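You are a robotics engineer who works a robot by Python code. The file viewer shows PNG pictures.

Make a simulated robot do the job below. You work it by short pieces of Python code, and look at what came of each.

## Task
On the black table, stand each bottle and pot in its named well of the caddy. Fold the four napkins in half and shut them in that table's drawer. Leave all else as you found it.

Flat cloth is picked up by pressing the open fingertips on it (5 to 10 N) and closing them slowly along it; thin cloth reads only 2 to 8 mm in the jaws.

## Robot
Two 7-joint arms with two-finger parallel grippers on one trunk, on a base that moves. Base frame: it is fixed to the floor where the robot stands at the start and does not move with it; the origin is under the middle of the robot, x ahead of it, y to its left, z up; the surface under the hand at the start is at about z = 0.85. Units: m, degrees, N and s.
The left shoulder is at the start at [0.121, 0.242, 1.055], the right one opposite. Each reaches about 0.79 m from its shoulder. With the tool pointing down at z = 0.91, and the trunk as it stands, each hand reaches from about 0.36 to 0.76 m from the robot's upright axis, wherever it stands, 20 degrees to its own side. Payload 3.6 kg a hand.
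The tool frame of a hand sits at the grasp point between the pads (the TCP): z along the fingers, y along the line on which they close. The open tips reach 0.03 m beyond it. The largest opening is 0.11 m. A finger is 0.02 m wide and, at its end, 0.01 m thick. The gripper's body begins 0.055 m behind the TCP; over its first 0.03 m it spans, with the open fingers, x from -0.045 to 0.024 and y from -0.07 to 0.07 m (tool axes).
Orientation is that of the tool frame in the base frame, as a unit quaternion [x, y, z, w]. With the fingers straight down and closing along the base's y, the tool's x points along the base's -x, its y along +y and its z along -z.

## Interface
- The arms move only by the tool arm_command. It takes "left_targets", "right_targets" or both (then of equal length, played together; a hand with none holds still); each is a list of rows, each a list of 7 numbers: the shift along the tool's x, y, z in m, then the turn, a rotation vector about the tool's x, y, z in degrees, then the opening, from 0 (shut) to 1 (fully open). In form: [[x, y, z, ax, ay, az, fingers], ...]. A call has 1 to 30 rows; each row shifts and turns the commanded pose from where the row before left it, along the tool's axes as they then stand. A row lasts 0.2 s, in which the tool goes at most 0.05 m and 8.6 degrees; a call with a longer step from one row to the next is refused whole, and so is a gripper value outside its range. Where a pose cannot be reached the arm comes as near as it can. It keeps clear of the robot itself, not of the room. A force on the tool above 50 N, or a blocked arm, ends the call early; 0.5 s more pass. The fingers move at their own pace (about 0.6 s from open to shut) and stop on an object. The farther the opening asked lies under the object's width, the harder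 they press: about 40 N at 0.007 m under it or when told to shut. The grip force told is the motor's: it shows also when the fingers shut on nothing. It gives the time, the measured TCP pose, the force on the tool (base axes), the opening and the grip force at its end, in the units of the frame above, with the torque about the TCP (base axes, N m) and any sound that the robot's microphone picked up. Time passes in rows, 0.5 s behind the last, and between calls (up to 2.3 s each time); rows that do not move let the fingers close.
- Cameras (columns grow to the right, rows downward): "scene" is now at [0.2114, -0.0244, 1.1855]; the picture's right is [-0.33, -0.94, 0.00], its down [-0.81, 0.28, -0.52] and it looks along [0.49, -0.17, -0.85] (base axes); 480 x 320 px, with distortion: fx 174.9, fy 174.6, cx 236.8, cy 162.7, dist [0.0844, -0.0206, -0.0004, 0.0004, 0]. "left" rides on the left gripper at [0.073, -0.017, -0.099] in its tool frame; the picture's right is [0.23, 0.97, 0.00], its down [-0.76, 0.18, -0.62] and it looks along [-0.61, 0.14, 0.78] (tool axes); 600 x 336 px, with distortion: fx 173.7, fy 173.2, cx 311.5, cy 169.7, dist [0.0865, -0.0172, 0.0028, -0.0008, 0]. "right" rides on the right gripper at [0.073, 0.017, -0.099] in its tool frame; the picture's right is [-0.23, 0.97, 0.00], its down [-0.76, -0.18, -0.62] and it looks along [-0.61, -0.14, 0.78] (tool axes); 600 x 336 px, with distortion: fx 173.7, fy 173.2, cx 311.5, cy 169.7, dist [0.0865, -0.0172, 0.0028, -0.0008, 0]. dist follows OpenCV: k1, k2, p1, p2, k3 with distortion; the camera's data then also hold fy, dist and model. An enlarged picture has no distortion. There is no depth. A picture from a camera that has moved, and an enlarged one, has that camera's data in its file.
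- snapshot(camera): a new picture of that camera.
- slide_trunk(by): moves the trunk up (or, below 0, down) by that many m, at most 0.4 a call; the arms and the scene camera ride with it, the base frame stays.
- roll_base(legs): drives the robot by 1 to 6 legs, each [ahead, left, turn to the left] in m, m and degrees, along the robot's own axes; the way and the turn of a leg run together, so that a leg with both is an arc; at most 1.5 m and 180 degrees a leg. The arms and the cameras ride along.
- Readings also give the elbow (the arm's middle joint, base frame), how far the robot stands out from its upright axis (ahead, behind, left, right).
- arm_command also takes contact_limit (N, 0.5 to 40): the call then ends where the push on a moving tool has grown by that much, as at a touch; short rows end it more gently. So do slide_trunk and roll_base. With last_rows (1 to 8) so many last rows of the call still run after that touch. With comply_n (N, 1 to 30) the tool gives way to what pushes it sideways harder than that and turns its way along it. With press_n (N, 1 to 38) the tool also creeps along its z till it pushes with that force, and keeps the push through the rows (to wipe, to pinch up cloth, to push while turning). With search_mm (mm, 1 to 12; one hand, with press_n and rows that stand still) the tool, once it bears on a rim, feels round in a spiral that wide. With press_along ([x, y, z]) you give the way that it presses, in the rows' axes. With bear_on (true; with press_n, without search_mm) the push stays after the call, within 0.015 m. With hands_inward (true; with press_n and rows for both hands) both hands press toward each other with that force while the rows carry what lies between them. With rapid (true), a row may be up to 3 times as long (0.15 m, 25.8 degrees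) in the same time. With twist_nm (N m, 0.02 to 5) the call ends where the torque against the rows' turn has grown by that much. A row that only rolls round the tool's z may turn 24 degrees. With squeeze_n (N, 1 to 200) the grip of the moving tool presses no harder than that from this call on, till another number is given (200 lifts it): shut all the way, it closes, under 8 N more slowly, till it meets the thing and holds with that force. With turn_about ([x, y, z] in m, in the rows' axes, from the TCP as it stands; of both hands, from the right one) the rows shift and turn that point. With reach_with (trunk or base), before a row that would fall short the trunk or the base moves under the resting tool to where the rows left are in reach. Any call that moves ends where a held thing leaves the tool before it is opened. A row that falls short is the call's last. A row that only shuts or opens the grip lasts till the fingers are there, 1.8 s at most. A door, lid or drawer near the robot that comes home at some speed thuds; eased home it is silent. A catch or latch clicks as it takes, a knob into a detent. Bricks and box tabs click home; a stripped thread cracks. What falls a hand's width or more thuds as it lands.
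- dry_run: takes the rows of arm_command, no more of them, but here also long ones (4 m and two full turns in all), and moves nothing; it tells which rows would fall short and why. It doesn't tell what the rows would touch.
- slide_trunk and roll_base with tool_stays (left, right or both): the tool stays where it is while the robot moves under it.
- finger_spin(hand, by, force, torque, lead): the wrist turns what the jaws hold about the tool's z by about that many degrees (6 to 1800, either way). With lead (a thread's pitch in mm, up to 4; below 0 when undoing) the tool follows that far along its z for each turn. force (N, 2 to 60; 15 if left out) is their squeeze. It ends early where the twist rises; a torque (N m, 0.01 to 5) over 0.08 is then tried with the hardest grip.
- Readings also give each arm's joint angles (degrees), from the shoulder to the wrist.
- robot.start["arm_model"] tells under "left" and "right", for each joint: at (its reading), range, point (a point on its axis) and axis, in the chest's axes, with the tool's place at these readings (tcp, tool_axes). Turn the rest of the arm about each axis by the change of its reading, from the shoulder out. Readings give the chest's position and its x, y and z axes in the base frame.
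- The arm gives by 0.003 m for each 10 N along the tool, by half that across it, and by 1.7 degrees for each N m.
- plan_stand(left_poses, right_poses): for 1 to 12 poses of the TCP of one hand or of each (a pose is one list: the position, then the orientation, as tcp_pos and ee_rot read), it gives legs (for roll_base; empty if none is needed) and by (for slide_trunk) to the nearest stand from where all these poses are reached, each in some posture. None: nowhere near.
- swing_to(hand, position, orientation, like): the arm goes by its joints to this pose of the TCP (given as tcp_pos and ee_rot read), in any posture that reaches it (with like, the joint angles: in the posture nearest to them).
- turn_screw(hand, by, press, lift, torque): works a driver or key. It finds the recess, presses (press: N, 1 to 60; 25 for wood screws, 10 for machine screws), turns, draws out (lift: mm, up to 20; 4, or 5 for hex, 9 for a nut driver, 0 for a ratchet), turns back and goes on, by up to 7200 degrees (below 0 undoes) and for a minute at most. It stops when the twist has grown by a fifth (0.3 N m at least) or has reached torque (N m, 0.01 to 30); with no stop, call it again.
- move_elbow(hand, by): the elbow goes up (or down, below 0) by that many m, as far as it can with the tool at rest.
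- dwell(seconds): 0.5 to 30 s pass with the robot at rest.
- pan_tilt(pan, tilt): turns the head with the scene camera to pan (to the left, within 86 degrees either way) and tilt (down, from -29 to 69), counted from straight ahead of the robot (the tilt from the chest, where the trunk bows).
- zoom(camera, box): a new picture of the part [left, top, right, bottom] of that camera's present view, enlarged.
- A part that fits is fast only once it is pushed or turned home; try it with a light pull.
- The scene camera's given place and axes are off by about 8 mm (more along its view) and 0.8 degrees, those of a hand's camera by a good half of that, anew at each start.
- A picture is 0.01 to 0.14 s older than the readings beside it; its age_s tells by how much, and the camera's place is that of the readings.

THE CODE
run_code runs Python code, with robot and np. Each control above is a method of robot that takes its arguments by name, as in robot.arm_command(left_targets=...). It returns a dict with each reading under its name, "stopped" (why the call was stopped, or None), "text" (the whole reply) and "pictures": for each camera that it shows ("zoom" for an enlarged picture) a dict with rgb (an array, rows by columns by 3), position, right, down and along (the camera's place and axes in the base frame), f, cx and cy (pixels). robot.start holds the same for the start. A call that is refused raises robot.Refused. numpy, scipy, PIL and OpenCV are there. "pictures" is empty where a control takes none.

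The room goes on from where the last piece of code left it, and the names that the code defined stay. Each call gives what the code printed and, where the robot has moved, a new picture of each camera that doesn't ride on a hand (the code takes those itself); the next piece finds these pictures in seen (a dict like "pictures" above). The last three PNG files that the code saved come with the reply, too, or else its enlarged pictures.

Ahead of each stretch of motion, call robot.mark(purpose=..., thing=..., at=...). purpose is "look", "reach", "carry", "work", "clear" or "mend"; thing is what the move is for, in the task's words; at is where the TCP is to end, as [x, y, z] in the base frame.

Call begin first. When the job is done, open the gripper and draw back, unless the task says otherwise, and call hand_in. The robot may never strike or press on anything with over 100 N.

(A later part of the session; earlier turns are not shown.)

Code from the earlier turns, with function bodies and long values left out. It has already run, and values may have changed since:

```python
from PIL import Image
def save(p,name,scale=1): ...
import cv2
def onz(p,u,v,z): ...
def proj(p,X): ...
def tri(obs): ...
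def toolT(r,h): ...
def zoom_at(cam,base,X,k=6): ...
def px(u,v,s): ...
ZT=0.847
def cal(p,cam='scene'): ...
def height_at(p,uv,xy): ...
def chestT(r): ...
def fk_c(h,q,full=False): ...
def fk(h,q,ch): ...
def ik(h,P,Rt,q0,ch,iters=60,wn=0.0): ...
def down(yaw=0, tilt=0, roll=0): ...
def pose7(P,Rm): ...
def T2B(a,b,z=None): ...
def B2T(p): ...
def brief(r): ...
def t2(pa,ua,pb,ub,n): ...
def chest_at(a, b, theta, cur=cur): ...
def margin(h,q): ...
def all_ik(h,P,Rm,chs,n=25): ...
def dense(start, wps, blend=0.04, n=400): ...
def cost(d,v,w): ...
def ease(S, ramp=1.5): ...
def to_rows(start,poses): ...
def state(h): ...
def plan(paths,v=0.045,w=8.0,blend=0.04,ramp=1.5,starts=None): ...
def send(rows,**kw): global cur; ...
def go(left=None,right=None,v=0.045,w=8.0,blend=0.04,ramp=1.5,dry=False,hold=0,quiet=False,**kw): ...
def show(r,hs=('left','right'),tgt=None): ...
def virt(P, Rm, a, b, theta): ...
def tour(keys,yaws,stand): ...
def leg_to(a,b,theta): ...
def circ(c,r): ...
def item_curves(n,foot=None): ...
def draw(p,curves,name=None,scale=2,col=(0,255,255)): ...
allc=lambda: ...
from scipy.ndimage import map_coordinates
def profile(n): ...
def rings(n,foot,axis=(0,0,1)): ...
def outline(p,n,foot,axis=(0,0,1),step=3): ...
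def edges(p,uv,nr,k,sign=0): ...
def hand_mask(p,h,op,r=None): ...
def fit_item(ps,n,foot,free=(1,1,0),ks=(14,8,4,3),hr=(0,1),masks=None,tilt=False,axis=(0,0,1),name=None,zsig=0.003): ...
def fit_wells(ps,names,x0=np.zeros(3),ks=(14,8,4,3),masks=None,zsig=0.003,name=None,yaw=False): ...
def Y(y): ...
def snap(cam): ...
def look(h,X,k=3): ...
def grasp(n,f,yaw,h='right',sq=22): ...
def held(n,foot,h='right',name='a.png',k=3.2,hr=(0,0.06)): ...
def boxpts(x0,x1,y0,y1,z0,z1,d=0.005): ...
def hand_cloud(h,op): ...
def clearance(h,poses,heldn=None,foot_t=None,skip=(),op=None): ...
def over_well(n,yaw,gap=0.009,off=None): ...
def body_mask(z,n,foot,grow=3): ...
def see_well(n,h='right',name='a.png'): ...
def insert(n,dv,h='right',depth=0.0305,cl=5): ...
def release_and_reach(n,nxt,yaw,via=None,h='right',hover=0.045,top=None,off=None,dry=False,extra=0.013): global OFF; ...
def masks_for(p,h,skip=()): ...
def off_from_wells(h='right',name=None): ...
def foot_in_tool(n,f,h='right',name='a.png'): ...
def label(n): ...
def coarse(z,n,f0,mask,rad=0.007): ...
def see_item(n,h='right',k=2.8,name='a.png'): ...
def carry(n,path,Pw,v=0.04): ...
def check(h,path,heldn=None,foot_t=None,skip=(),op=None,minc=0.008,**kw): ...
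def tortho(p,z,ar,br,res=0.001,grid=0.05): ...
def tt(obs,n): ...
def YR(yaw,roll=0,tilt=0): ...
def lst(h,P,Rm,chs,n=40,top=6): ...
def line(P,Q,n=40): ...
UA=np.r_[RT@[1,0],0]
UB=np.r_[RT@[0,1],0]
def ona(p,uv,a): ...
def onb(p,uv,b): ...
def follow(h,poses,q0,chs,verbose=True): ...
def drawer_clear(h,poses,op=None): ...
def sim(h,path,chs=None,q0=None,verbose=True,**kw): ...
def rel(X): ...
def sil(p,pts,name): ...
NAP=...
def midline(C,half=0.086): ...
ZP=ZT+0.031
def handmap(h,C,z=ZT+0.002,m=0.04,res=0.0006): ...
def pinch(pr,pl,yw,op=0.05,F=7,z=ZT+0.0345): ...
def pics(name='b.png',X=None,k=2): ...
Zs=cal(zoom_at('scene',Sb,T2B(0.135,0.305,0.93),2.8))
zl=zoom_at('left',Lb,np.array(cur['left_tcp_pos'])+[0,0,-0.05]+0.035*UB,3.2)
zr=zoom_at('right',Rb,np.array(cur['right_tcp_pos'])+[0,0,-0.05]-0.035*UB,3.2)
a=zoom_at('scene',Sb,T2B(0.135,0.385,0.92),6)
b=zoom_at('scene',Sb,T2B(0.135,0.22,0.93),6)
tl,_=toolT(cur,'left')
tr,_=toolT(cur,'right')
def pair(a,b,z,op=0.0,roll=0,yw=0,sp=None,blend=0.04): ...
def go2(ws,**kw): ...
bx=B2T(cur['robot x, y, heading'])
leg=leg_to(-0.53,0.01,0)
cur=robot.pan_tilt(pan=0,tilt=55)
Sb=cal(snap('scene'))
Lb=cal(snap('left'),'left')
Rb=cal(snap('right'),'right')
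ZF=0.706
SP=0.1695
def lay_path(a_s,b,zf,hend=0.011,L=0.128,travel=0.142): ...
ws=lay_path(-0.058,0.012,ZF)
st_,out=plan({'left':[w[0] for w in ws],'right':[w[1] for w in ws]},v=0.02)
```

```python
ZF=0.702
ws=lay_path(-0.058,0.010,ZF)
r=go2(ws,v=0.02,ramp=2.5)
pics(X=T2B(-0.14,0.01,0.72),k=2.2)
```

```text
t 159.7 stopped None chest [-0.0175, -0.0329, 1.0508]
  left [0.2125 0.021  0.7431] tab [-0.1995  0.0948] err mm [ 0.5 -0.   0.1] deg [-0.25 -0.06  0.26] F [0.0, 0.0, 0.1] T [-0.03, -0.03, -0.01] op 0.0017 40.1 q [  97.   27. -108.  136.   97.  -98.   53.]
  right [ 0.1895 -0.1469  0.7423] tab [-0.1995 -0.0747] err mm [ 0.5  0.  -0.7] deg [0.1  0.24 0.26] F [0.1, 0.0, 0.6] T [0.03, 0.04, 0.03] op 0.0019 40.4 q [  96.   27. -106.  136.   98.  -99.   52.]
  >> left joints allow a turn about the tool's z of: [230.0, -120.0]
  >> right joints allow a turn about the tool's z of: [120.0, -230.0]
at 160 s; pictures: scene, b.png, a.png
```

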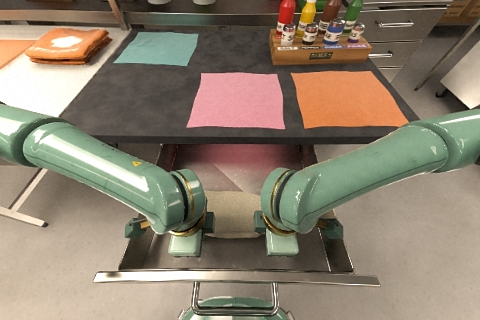

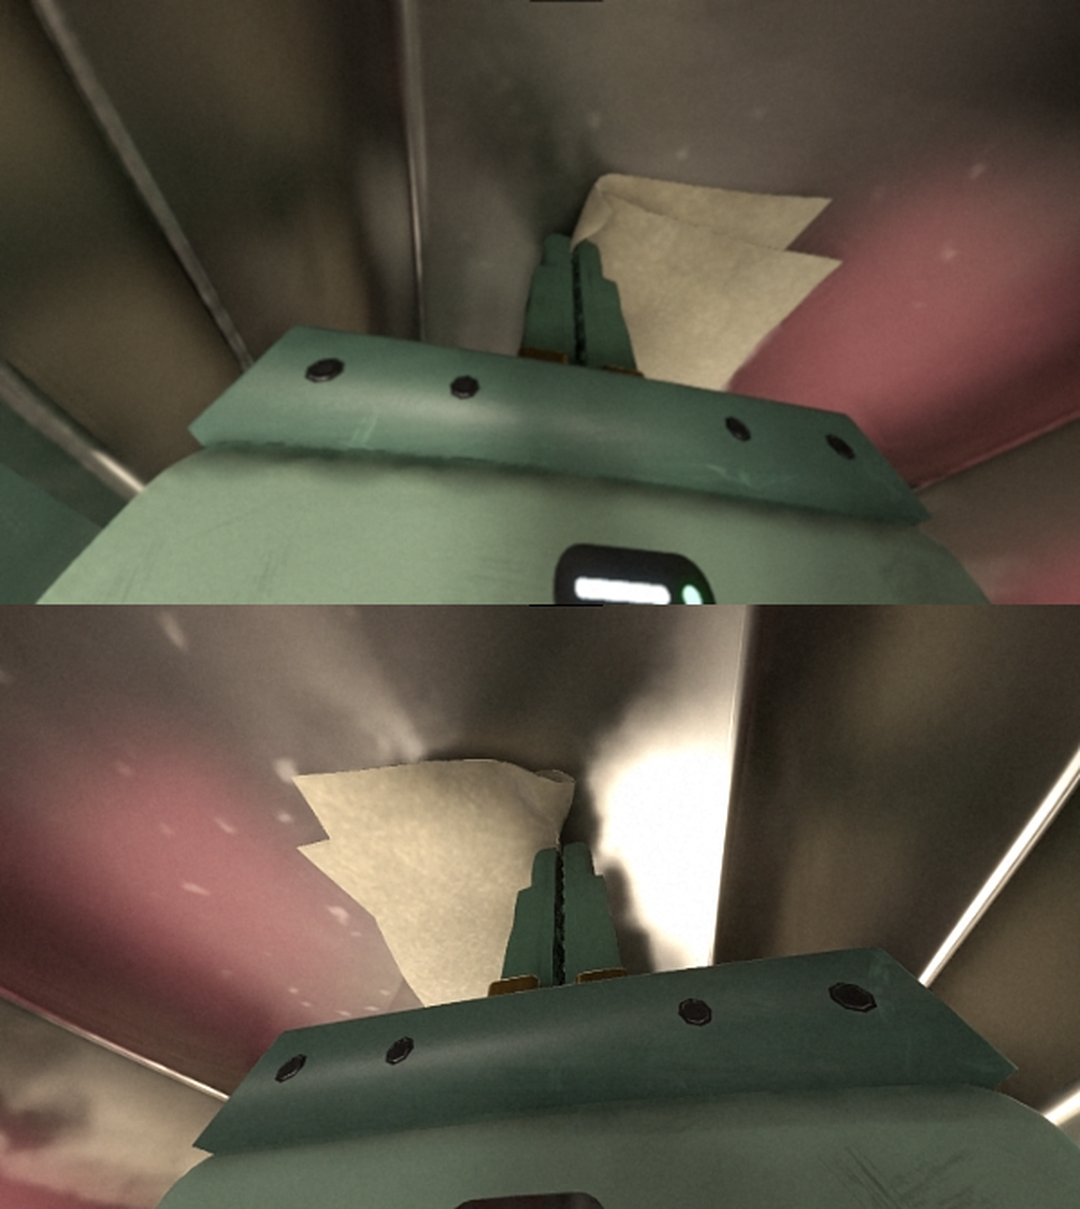

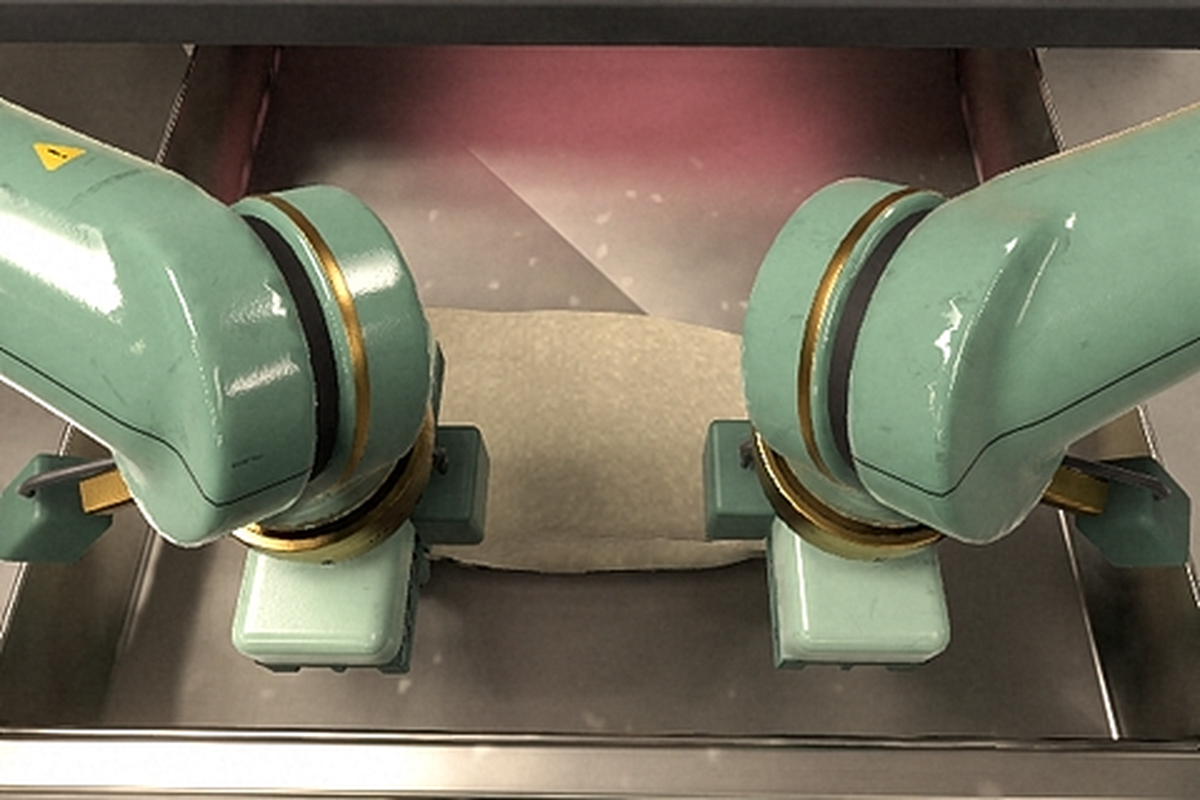

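```python
def let_go(name,b,end=(-0.04,0.93),op=0.022,open_end=0.05):
    tl,_=toolT(cur,'left'); a=B2T(tl)[0]; z=tl[2]
    robot.mark(purpose='clear', thing=name+' napkin', at=list(map(float,T2B(end[0],b-SP/2,end[1]))))
    rows=[[0,0,0,0,0,0,op/0.11]]; send({'left':rows,'right':rows})
    return go2([pair(a-0.006,b,z+0.02,op/0.11,blend=0.01),pair(a+0.005,b,z+0.06,op/0.11,blend=0.02),pair(a+0.07,b,end[1]-0.05,op/0.11),pair(end[0],b,end[1],open_end/0.11)],v=0.035,ramp=2.5)
r=let_go('cream',0.010,end=(0.03,0.95))
def drawer_map(z=0.705,name='a.png',k=2.6):
    Z=cal(zoom_at('scene',cal(snap('scene')),T2B(-0.13,0.01,0.71),k)); save(tortho(Z,z,(-0.28,0.02),(-0.19,0.21),0.00035,0.02),name); return Z
Z=drawer_map(); pics()
```

```text
t 163.4 stopped None chest [-0.0177, -0.0329, 1.0512]
  left [ 0.4397 -0.012   0.9503] tab [0.0301 0.0929] err mm [-0.2 -1.8  0.3] deg [ 0.16 -0.01 -0.39] F [-0.4, 0.0, -0.5] T [-0.01, -0.06, -0.01] op 0.0487 0.0 q [ 120.   22.  -91.   89.  141. -116.   15.]
  right [ 0.4171 -0.1763  0.9504] tab [ 0.03   -0.0729] err mm [0.2 1.8 0.4] deg [-0.24  0.1   0.42] F [0.0, 0.1, -0.5] T [0.0, 0.0, 0.01] op 0.0483 0.1 q [ 119.   23.  -89.   89.  141. -118.   16.]
  >> left joints allow a turn about the tool's z of: [220.0, -190.0]
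  >> right joints allow a turn about the tool's z of: [190.0, -220.0]
at 163 s; pictures: scene, a.png, b.png
```

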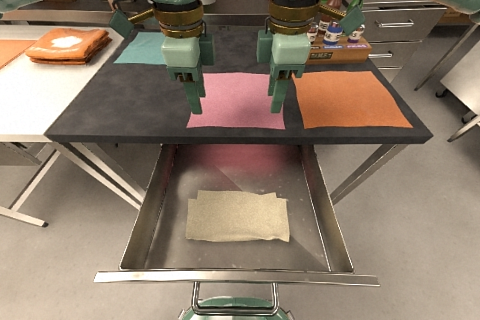

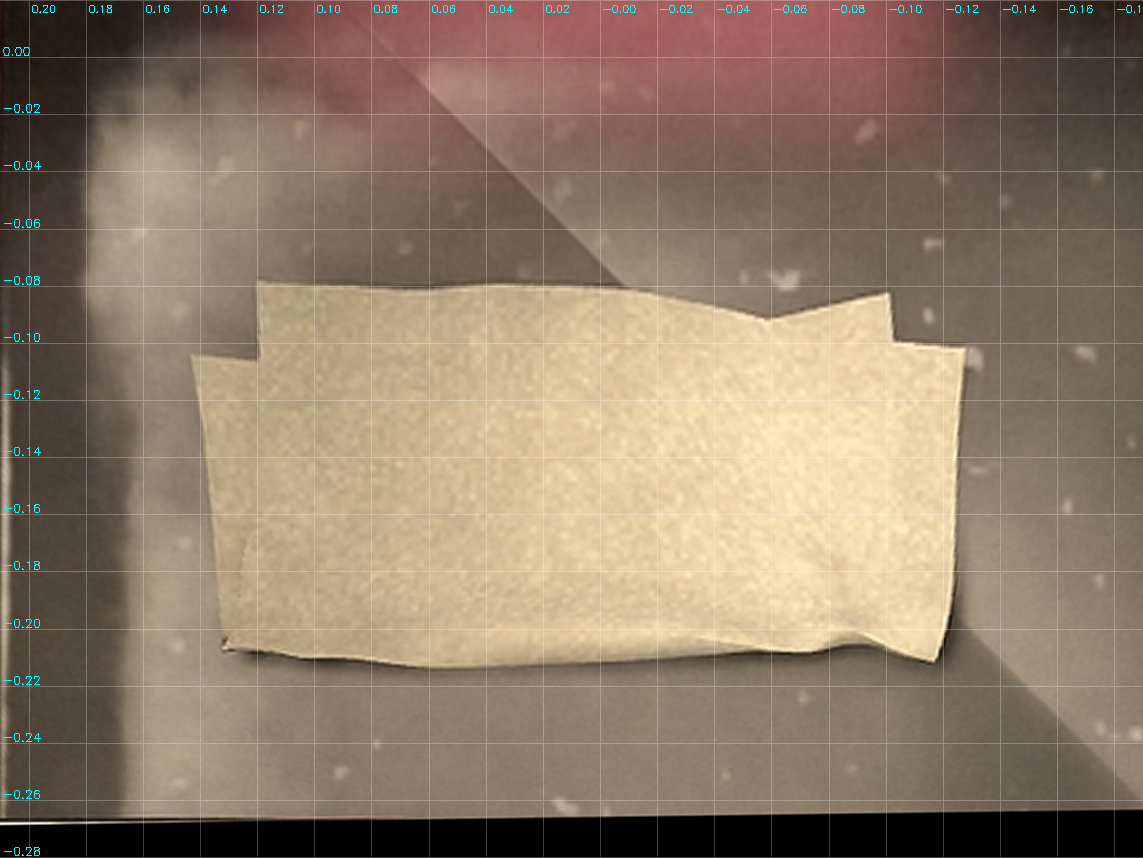

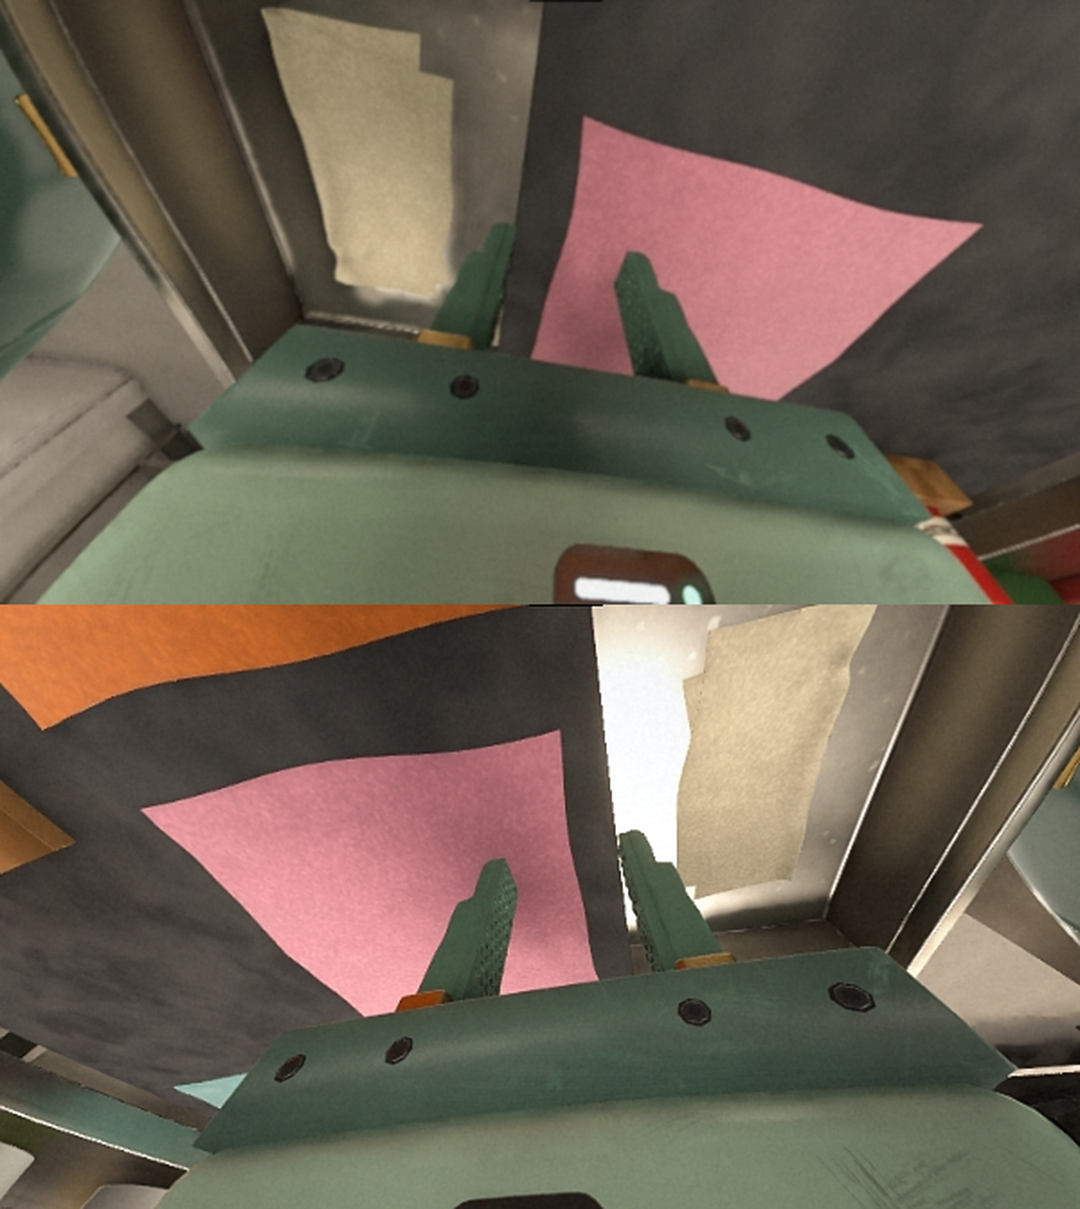

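```python
def edges_at(h,bs,C,z=ZT+0.002):
    # near and far edge of a flat napkin along lines b=const, from a hand camera
    b_=cal(snap(h),h); C=np.array(C); out=[]
    for b in bs:
        res=[]
        for a0,sg in ((C[:2,0].mean(),1),(C[2:,0].mean(),-1)):
            aa=np.arange(a0-0.018,a0+0.018,0.0002) if sg>0 else np.arange(a0-0.03,a0+0.018,0.0002)
            if sg>0: aa=np.arange(a0-0.018,a0+0.04,0.0002)
            else: aa=np.arange(a0-0.04,a0+0.018,0.0002)
            uv=proj(b_,np.array([T2B(a,b,z) for a in aa]))
            g=np.stack([map_coordinates(b_['rgb'][...,c].astype(float),[uv[:,1],uv[:,0]],order=1) for c in range(3)],1).max(1)
            d=sg*(g[10:]-g[:-10]); w=np.maximum(d-0.6*d.max(),0); i=d.argmax(); w[np.abs(np.arange(len(w))-i)>15]=0
            res.append(float((aa[5:-5]*w).sum()/w.sum()))
        out.append(res)
    return np.array(out)
BIAS=0.0112; PO2=0.054
def hover_nap(name,half=0.084,via=None,dry=False):
    pr,pl,yw=midline(NAP[name],half); pr=pr+[BIAS+0.001,0]; pl=pl+[BIAS+0.001,0]
    pR=[(T2B(pr[0]-0.04,pr[1],0.935),None,PO2/0.11,0.04),(T2B(*pr,ZP+0.028),YR(90+yw),PO2/0.11)]; pL=[(T2B(pl[0]-0.04,pl[1],0.935),None,PO2/0.11,0.04),(T2B(*pl,ZP+0.028),YR(-90+yw),PO2/0.11)]
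    d=go(left=pL+[(T2B(*pl,ZP-0.003),None,None,0),(T2B(*pl,ZP+0.07),None,None),(T2B(pl[0]-0.035,pl[1],ZP+0.14),None,None)],right=pR+[(T2B(*pr,ZP-0.003),None,None,0),(T2B(*pr,ZP+0.07),None,None),(T2B(pr[0]-0.035,pr[1],ZP+0.14),None,None)],dry=True)
    if dry or 'every row is in reach' not in d['text']: return pr,pl,yw
    robot.mark(purpose='reach', thing=name+' napkin', at=list(map(float,T2B(*pr,ZP))))
    go(left=pL,right=pR); return pr,pl,yw
def report(name,pr,pl,pic='a.png'):
    el=edges_at('left',[pl[1]+0.03,pl[1]+0.015,pl[1],pl[1]-0.015],NAP[name]); er=edges_at('right',[pr[1]-0.03,pr[1]-0.015,pr[1],pr[1]+0.015],NAP[name])
    for h,e in(('left',el),('right',er)):
        a=B2T(cur[h+'_tcp_pos'])[0]; print(h,'hand a',round(a,4),'near',e[:,0],'far',e[:,1],'mid',e.mean(1),'len',e[:,1]-e[:,0])
    il,Lb=handmap('left',NAP[name]); ir,Rb=handmap('right',NAP[name]); Image.fromarray(np.hstack([il,ir])).save(pic)
    return el,er
name='pink'
pr,pl,yw=hover_nap(name); print(pr,pl,yw)
el,er=report(name,pr,pl)
```

```text
9 rows: every row is in reach
t 164.9 stopped None chest [-0.0175, -0.0329, 1.0512]
  left [ 0.5749 -0.0289  0.9056] tab [0.1663 0.0945] err mm [ 0.3  0.3 -0.4] deg [0.17 0.15 0.22] F [0.0, 0.6, -0.3] T [-0.1, -0.01, -0.01] op 0.0546 0.1 q [ 111.   -0.  -86.   32.  128. -118.  -19.]
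  right [ 0.5482 -0.1958  0.9049] tab [ 0.1625 -0.0744] err mm [-0.2 -0.7 -1.1] deg [-0.06  0.25 -0.19] F [0.2, 0.1, -0.3] T [-0.01, 0.02, 0.02] op 0.0525 0.0 q [ 110.    2.  -84.   37.  128. -119.  -14.]
  >> left joints allow a turn about the tool's z of: [160.0, -200.0]
  >> right joints allow a turn about the tool's z of: [200.0, -160.0]
[ 0.1626 -0.0737] [0.1661 0.0943] -1.177382003363864
left hand a 0.1663 near [0.0294 0.0316 0.0333 0.034 ] far [0.2811 0.281  0.281  0.2813] mid [0.1552 0.1563 0.1571 0.1576] len [0.2517 0.2494 0.2477 0.2473]
right hand a 0.1625 near [0.0269 0.0295 0.032  0.0336] far [0.2773 0.2767 0.2778 0.2793] mid [0.1521 0.1531 0.1549 0.1565] len [0.2504 0.2471 0.2458 0.2457]
at 165 s; pictures: scene, a.png
```

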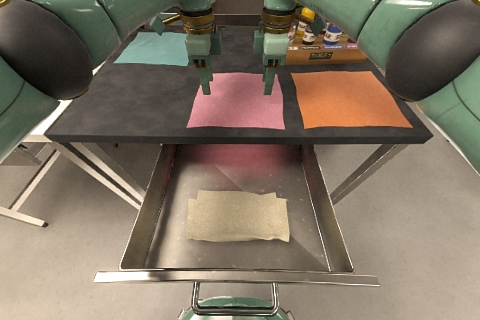

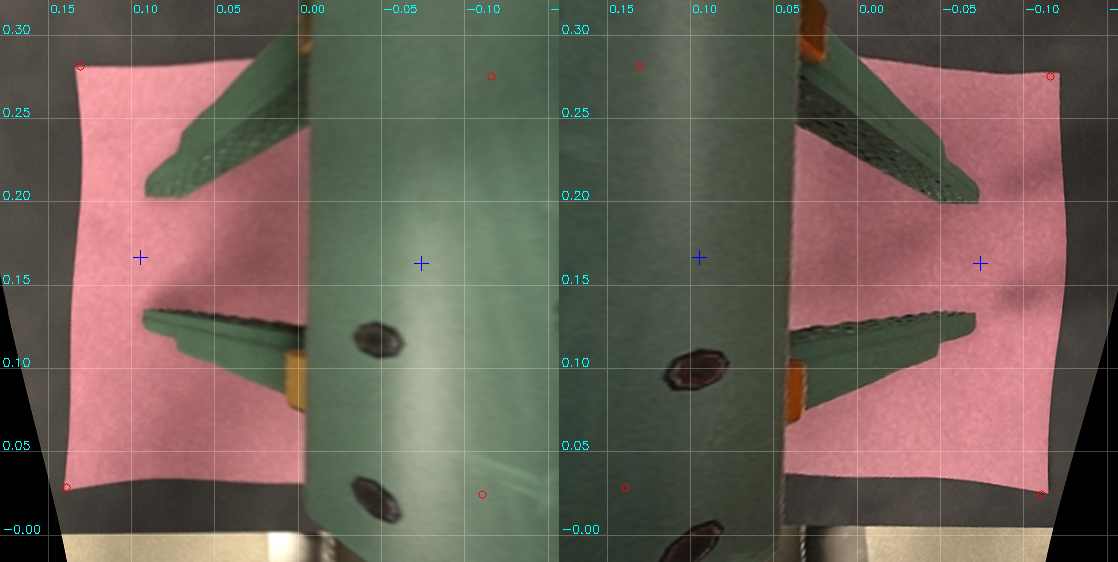

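```python
def pinch(pr,pl,yw,op=0.054,F=7):
    r=go(left=[(T2B(*pl,ZT+0.0365),YR(-90+yw),op/0.11)],right=[(T2B(*pr,ZT+0.0345),YR(90+yw),op/0.11)],v=0.015,quiet=True)
    ops=[op]*3+list(np.linspace(op,0.014,6)[1:])+[0]
    rows=[[0,0,0,0,0,0,float(o/0.11)] for o in ops]
    r=send({'left':rows,'right':rows},press_n=F); show(r); return r
pl=np.array([0.167,pl[1]]); pr=np.array([0.164,pr[1]])
robot.mark(purpose='work', thing='pink napkin', at=list(map(float,T2B(*pr,ZP))))
r=pinch(pr,pl,yw)
el2,er2=report(name,pr,pl,'c.png'); print('moved left',(el2-el).mean(0),'right',(er2-er).mean(0))
pics(X=T2B(0.153,0.01,0.87),k=3.2)
```

```text
t 174.0 stopped None chest [-0.019, -0.0331, 1.0513]
  left [ 0.5758 -0.0298  0.8819] tab [0.1673 0.0938]  F [0.7, -0.1, 5.9] T [-0.03, 0.01, -0.02] op 0.0034 5.2 q [ 108.    0.  -86.   33.  125. -114.  -21.]
  right [ 0.5498 -0.1943  0.8797] tab [ 0.1639 -0.0727]  F [0.0, -0.1, 7.2] T [-0.04, 0.03, 0.04] op 0.0019 40.3 q [ 108.    2.  -84.   38.  124. -115.  -16.]
  >> left joints allow a turn about the tool's z of: [150.0, -200.0]
  >> right joints allow a turn about the tool's z of: [200.0, -160.0]
left hand a 0.1673 near [0.0475 0.0497 0.0511 0.0516] far [0.2664 0.2659 0.2654 0.2651] mid [0.157  0.1578 0.1583 0.1584] len [0.2189 0.2163 0.2143 0.2135]
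right hand a 0.1639 near [0.0436 0.0462 0.0484 0.0502] far [0.2513 0.2523 0.255  0.2576] mid [0.1474 0.1492 0.1517 0.1539] len [0.2077 0.206  0.2066 0.2074]
moved left [ 0.0179 -0.0154] right [ 0.0166 -0.0237]
at 174 s; pictures: scene, c.png, b.png, a.png
```

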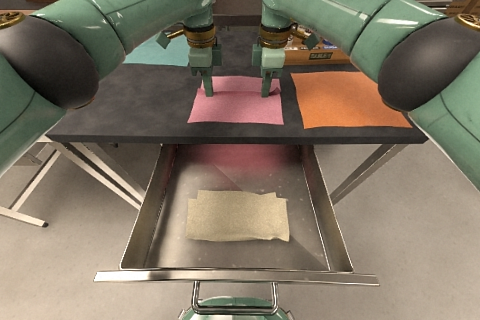

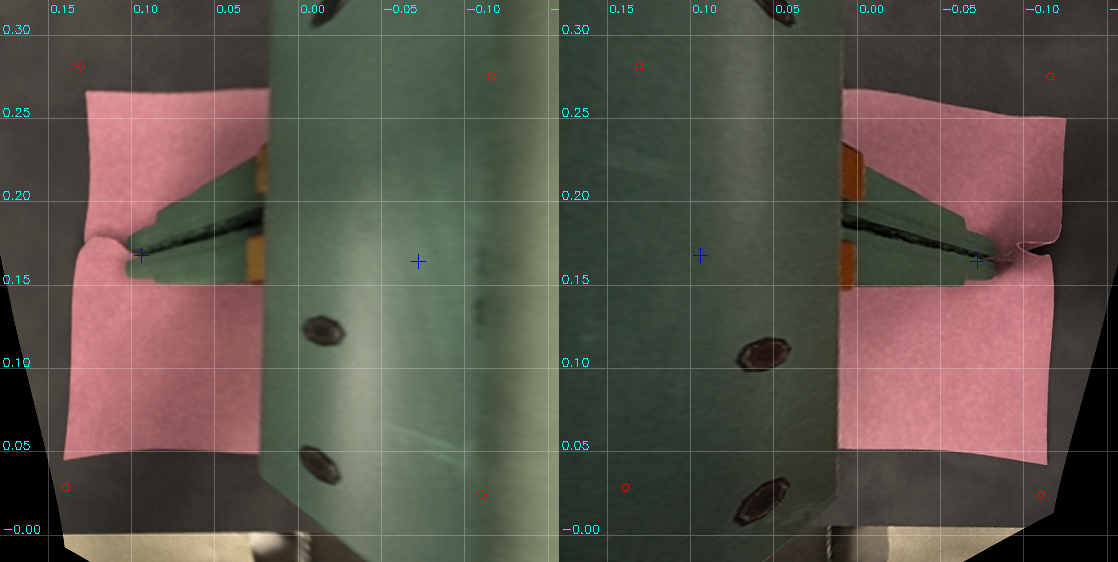

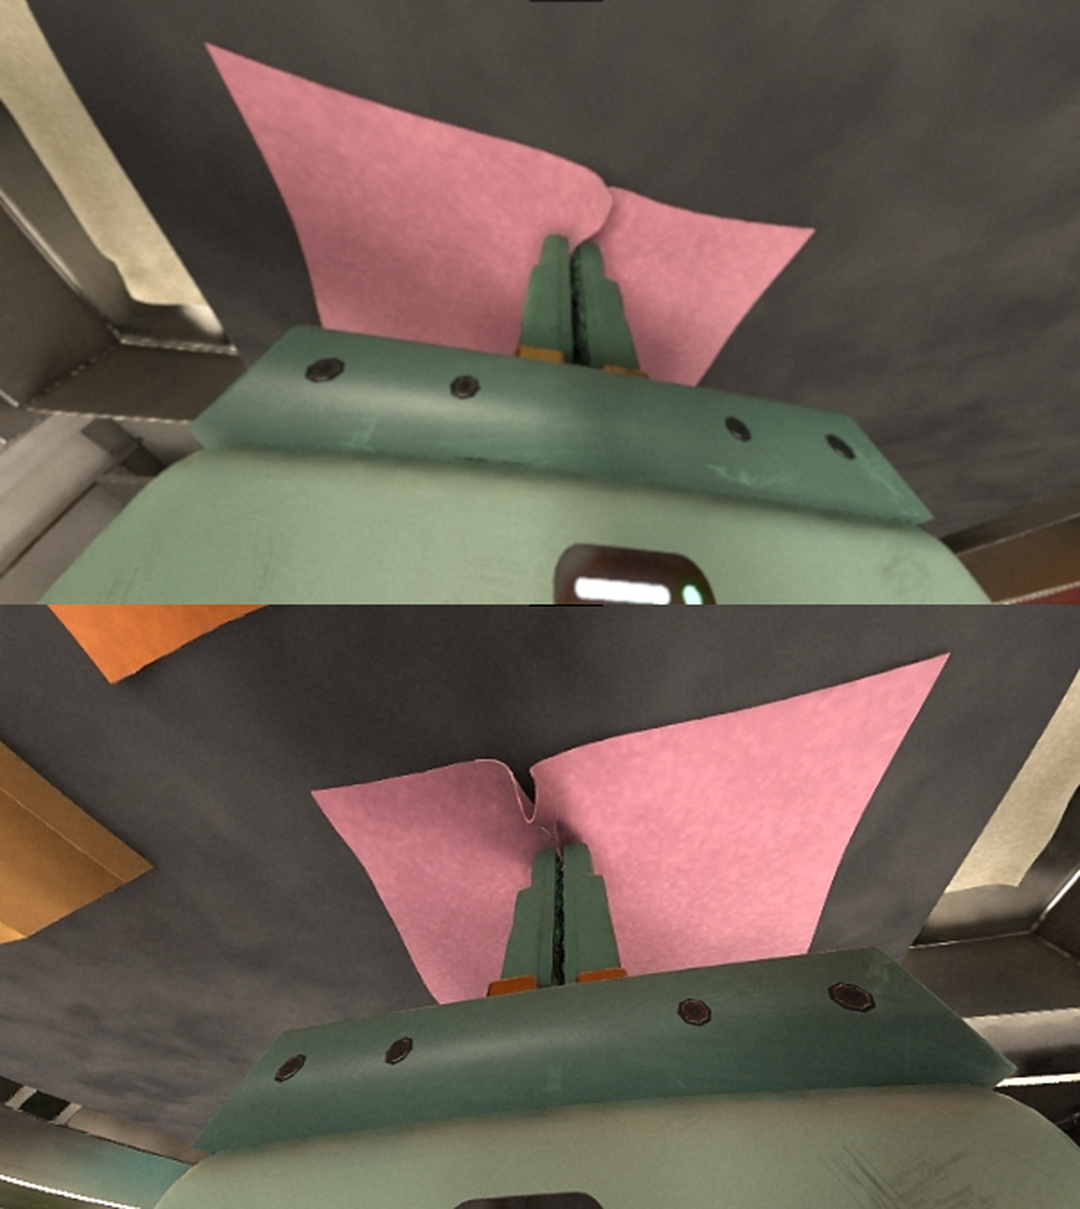

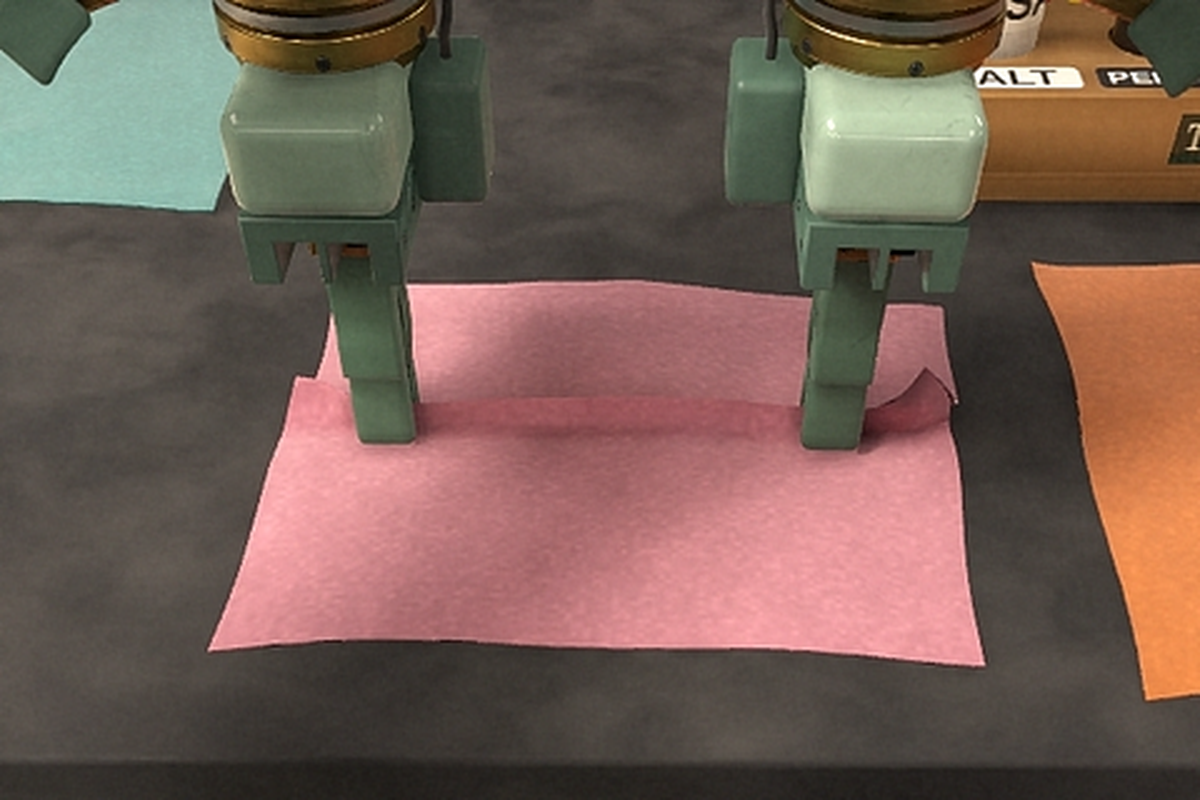

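```python
def lift(name,a_end,b_end,z_end=1.025,relax=0.002):
    global SP
    tl,Rl=toolT(cur,'left'); tr,Rr=toolT(cur,'right'); SP=float(np.linalg.norm((tl-tr)[:2]))-relax; c=B2T((tl+tr)/2)
    robot.mark(purpose='work', thing=name+' napkin', at=list(map(float,T2B(a_end,b_end-SP/2,z_end))))
    w0=((tl+[0,0,0.003],None,0.0,0),(tr+[0,0,0.003],None,0.0,0)); w1=((tl+[0,0,0.085]-0.006*UA,None,0.0),(tr+[0,0,0.087]-0.006*UA,None,0.0))
    ws=[w0,w1,pair(c[0]-0.04,c[1],z_end+0.003),pair(a_end,b_end,z_end)]
    starts,out=plan({'left':[w[0] for w in ws],'right':[w[1] for w in ws]},v=0.022,ramp=2.5)
    rows={h:[[0,0,0,0,0,0,0.0]]+to_rows(starts[h],out[h]) for h in out}
    r=send(rows); show(r,['left','right'],{h:out[h][-1] for h in out}); return r
r=lift('pink',-0.058,0.010)
pics(X=T2B(-0.058,0.01,0.94),k=2.4)
```

```text
t 178.3 stopped None chest [-0.017, -0.0331, 1.0495]
  left [ 0.3523 -0.0002  1.0214] tab [-0.0581  0.0928] err mm [-0.1  0.5 -3.6] deg [-0.24  0.1  -0.07] F [0.3, -0.3, -0.5] T [-0.05, 0.06, -0.02] op 0.0017 39.8 q [ 132.   27.  -88.  105.  155. -119.   30.]
  right [ 0.3306 -0.1639  1.0208] tab [-0.0574 -0.0724] err mm [ 0.6 -0.2 -4.2] deg [ 0.    0.   -0.31] F [0.2, 0.2, -0.7] T [0.07, 0.0, 0.02] op 0.0019 39.5 q [ 130.   27.  -86.  105.  155. -121.   32.]
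  >> left joints allow a turn about the tool's z of: [220.0, -170.0]
  >> right joints allow a turn about the tool's z of: [170.0, -220.0]
at 179 s; pictures: scene, b.png, a.png
```

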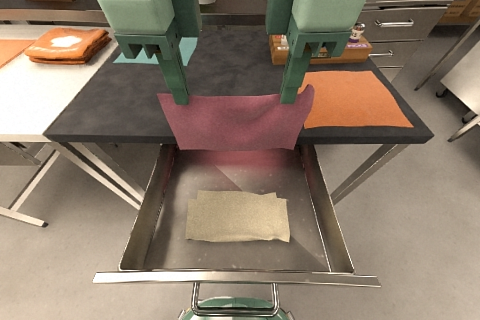

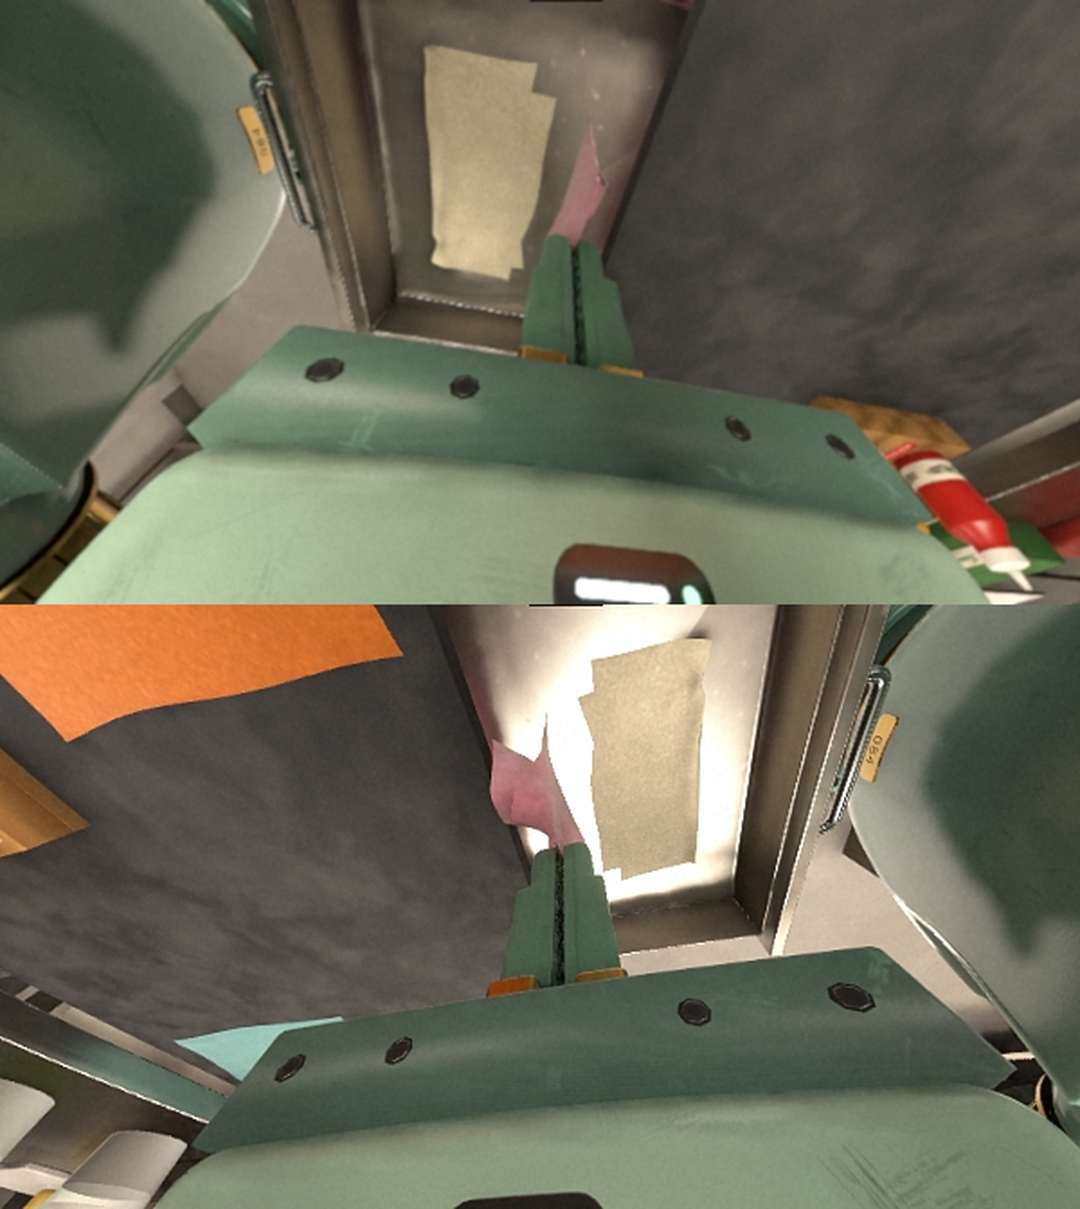

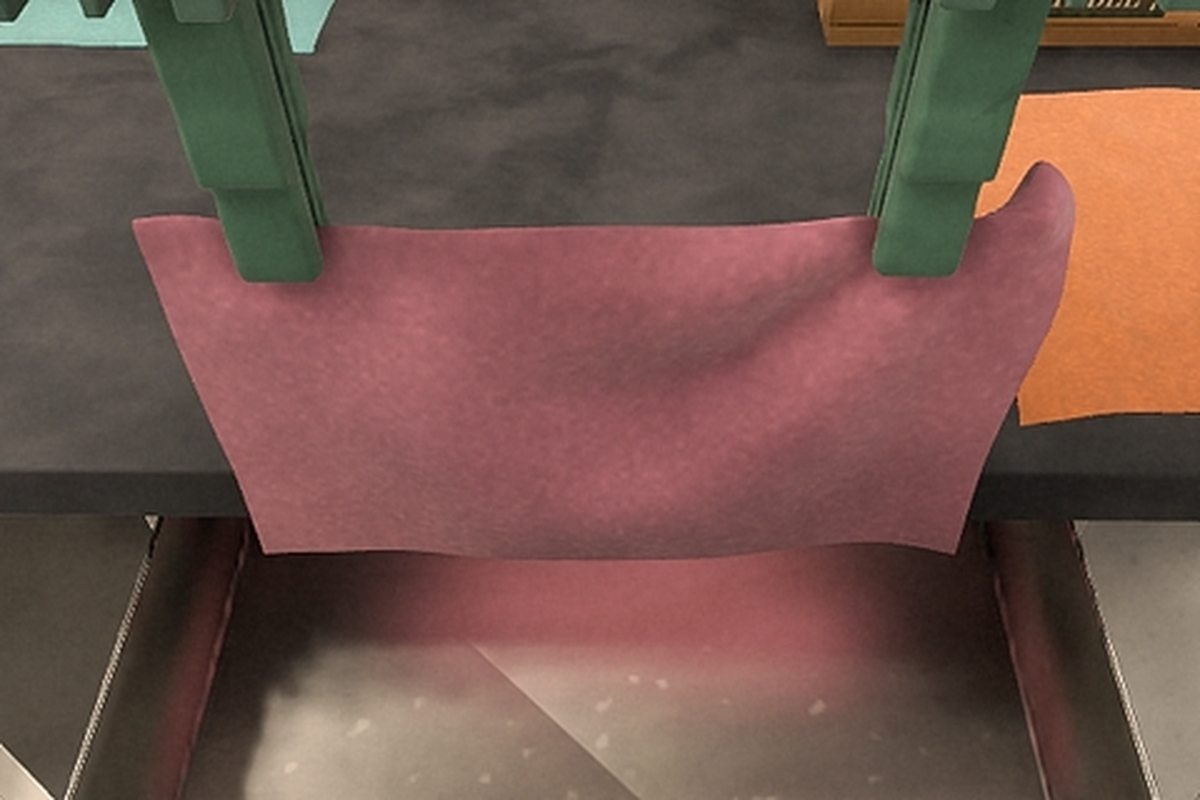

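```python
def lay_path(a_s,b,zf,hend,L=0.125,travel=0.128,base=0.0):
    z0=zf+0.03
    return [pair(a_s,b,z0+base+L+0.012,blend=0.02),pair(a_s-0.03,b,z0+base+L-0.015,blend=0.02),pair(a_s-0.078,b,z0+hend+0.044,blend=0.02),pair(a_s-travel+0.018,b,z0+hend+0.011,blend=0.015),pair(a_s-travel,b,z0+hend)]
ws=lay_path(-0.060,0.010,ZF,0.017)
robot.mark(purpose='carry', thing='pink napkin', at=list(map(float,ws[-1][1][0])))
r=go2(ws,v=0.02,ramp=2.5)
pics()
if not r['stopped']:
    r=let_go('pink',0.010,end=(0.0,0.95),open_end=PO2)
    Z=drawer_map(0.71)
```

```text
t 182.7 stopped None chest [-0.0177, -0.033, 1.0506]
  left [0.2238 0.0177 0.7499] tab [-0.1879  0.0931] err mm [0.2 0.8 0.9] deg [0.26 0.23 0.01] F [0.3, -0.5, -0.2] T [-0.04, 0.05, -0.01] op 0.0017 40.0 q [  94.   28. -102.  134.  101. -103.   51.]
  right [ 0.2008 -0.1452  0.7488] tab [-0.1885 -0.0714] err mm [-0.4  0.9 -0.2] deg [ 0.32 -0.02  0.26] F [0.2, 0.7, -0.2] T [0.02, 0.02, 0.01] op 0.0019 40.0 q [  93.   28. -102.  135.  101. -104.   51.]
  >> left joints allow a turn about the tool's z of: [230.0, -120.0]
  >> right joints allow a turn about the tool's z of: [120.0, -230.0]
t 186.4 stopped None chest [-0.017, -0.0329, 1.0497]
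  left [ 0.4102 -0.0078  0.95  ] tab [0.0003 0.0931] err mm [0.4 0.8 0. ] deg [ 0.08 -0.09 -0.07] F [0.0, 0.3, -0.4] T [-0.04, -0.01, -0.01] op 0.0527 0.1 q [ 119.   25.  -88.   97.  141. -118.   22.]
  right [ 0.3875 -0.1711  0.9505] tab [-0.0001 -0.0718] err mm [0.  0.5 0.5] deg [-0.25 -0.06 -0.39] F [-0.1, 0.0, -0.5] T [0.0, 0.0, 0.0] op 0.0525 0.0 q [ 118.   25.  -87.   97.  141. -120.   24.]
  >> left joints allow a turn about the tool's z of: [230.0, -190.0]
  >> right joints allow a turn about the tool's z of: [190.0, -230.0]
at 186 s; pictures: scene, b.png, a.png
```

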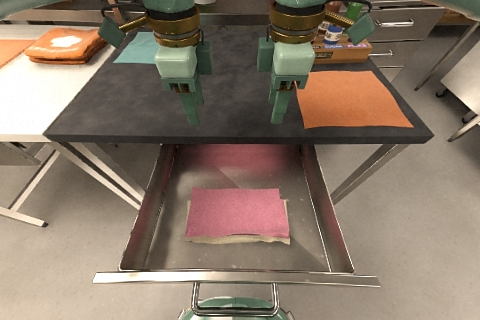

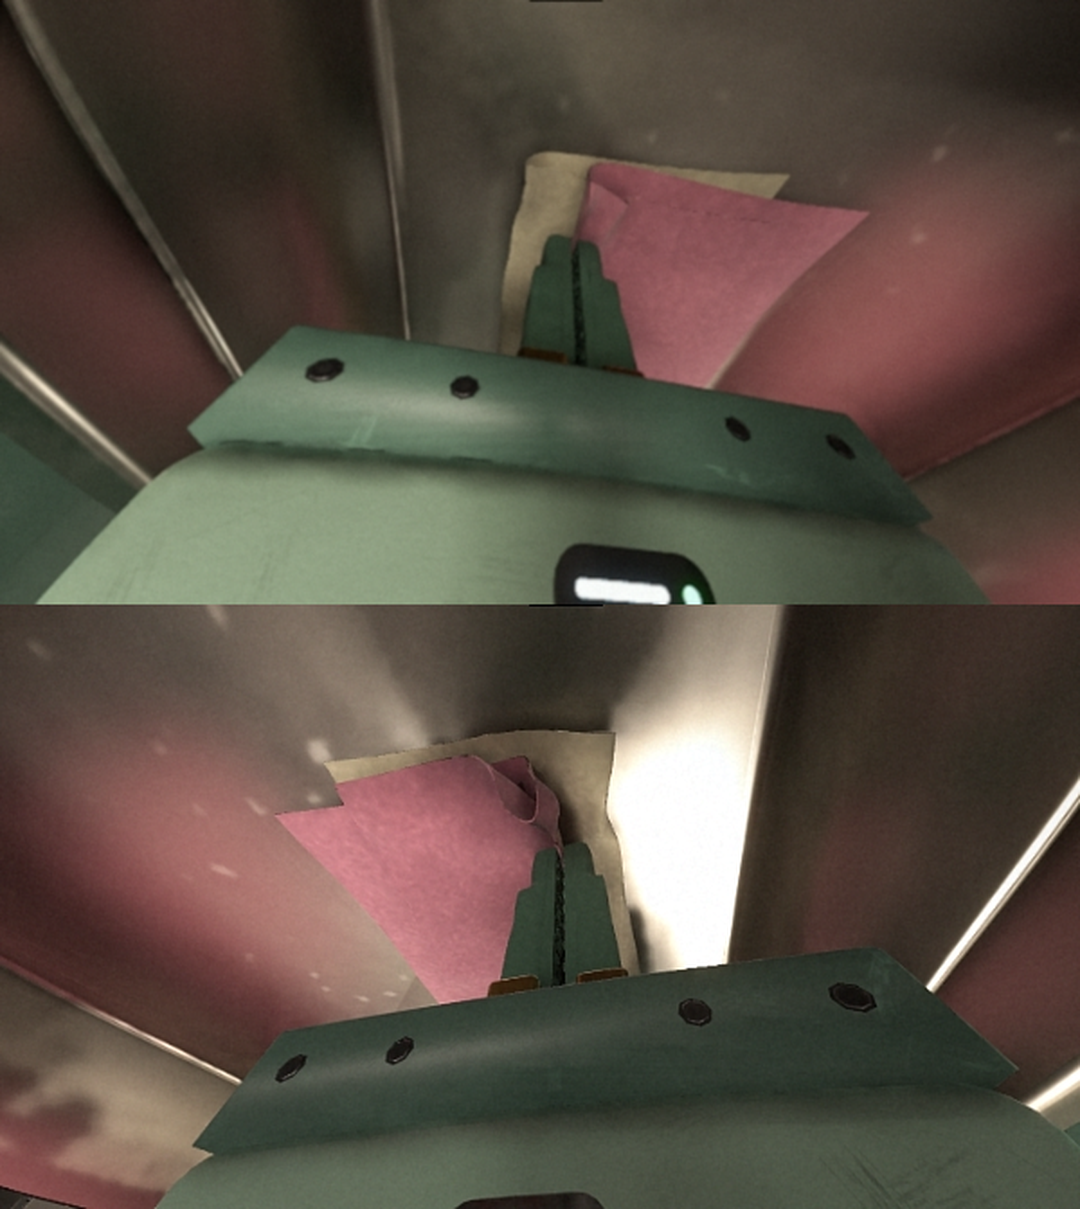

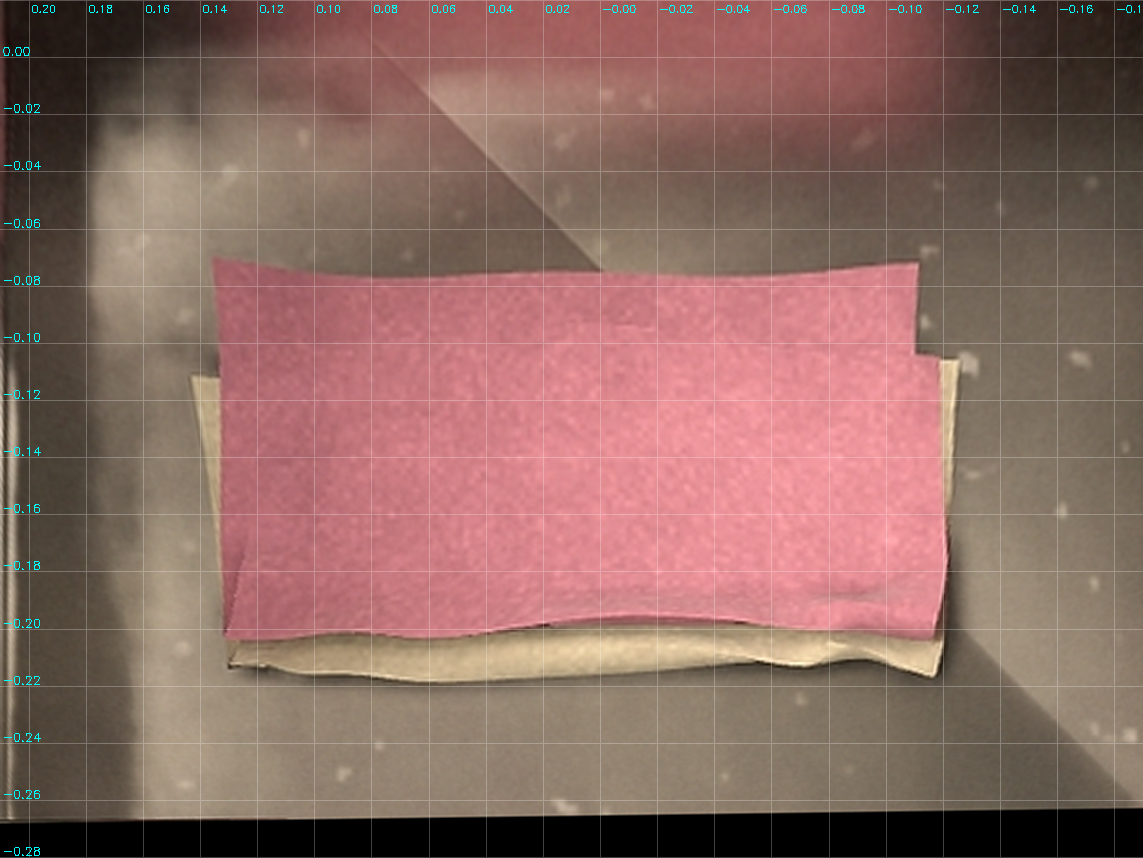

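```python
Sb=cal(snap('scene'))
def enh(im):
    g=im.astype(np.float32); bl=cv2.GaussianBlur(g,(0,0),12); return np.clip(bl+3.0*(cv2.GaussianBlur(g,(0,0),1.2)-bl),0,255).astype(np.uint8)
a=cal(zoom_at('scene',Sb,T2B(-0.14,0.075,0.71),6)); b=cal(zoom_at('scene',Sb,T2B(-0.14,-0.06,0.71),6))
ia=tortho(a,0.71,(-0.23,-0.05),(0.0,0.16),0.00025,0); ib=tortho(b,0.71,(-0.23,-0.05),(-0.15,0.0),0.00025,0)
save(enh(np.hstack([ia,ib])),'a.png')
Lb=cal(snap('left'),'left'); Rb=cal(snap('right'),'right')
zl=zoom_at('left',Lb,T2B(-0.14,0.06,0.71),3); zr=zoom_at('right',Rb,T2B(-0.14,-0.04,0.71),3)
save(np.vstack([enh(zl['rgb']),enh(zr['rgb'])]),'b.png',1.8)
```

```text
at 186 s; pictures: a.png, b.png
```

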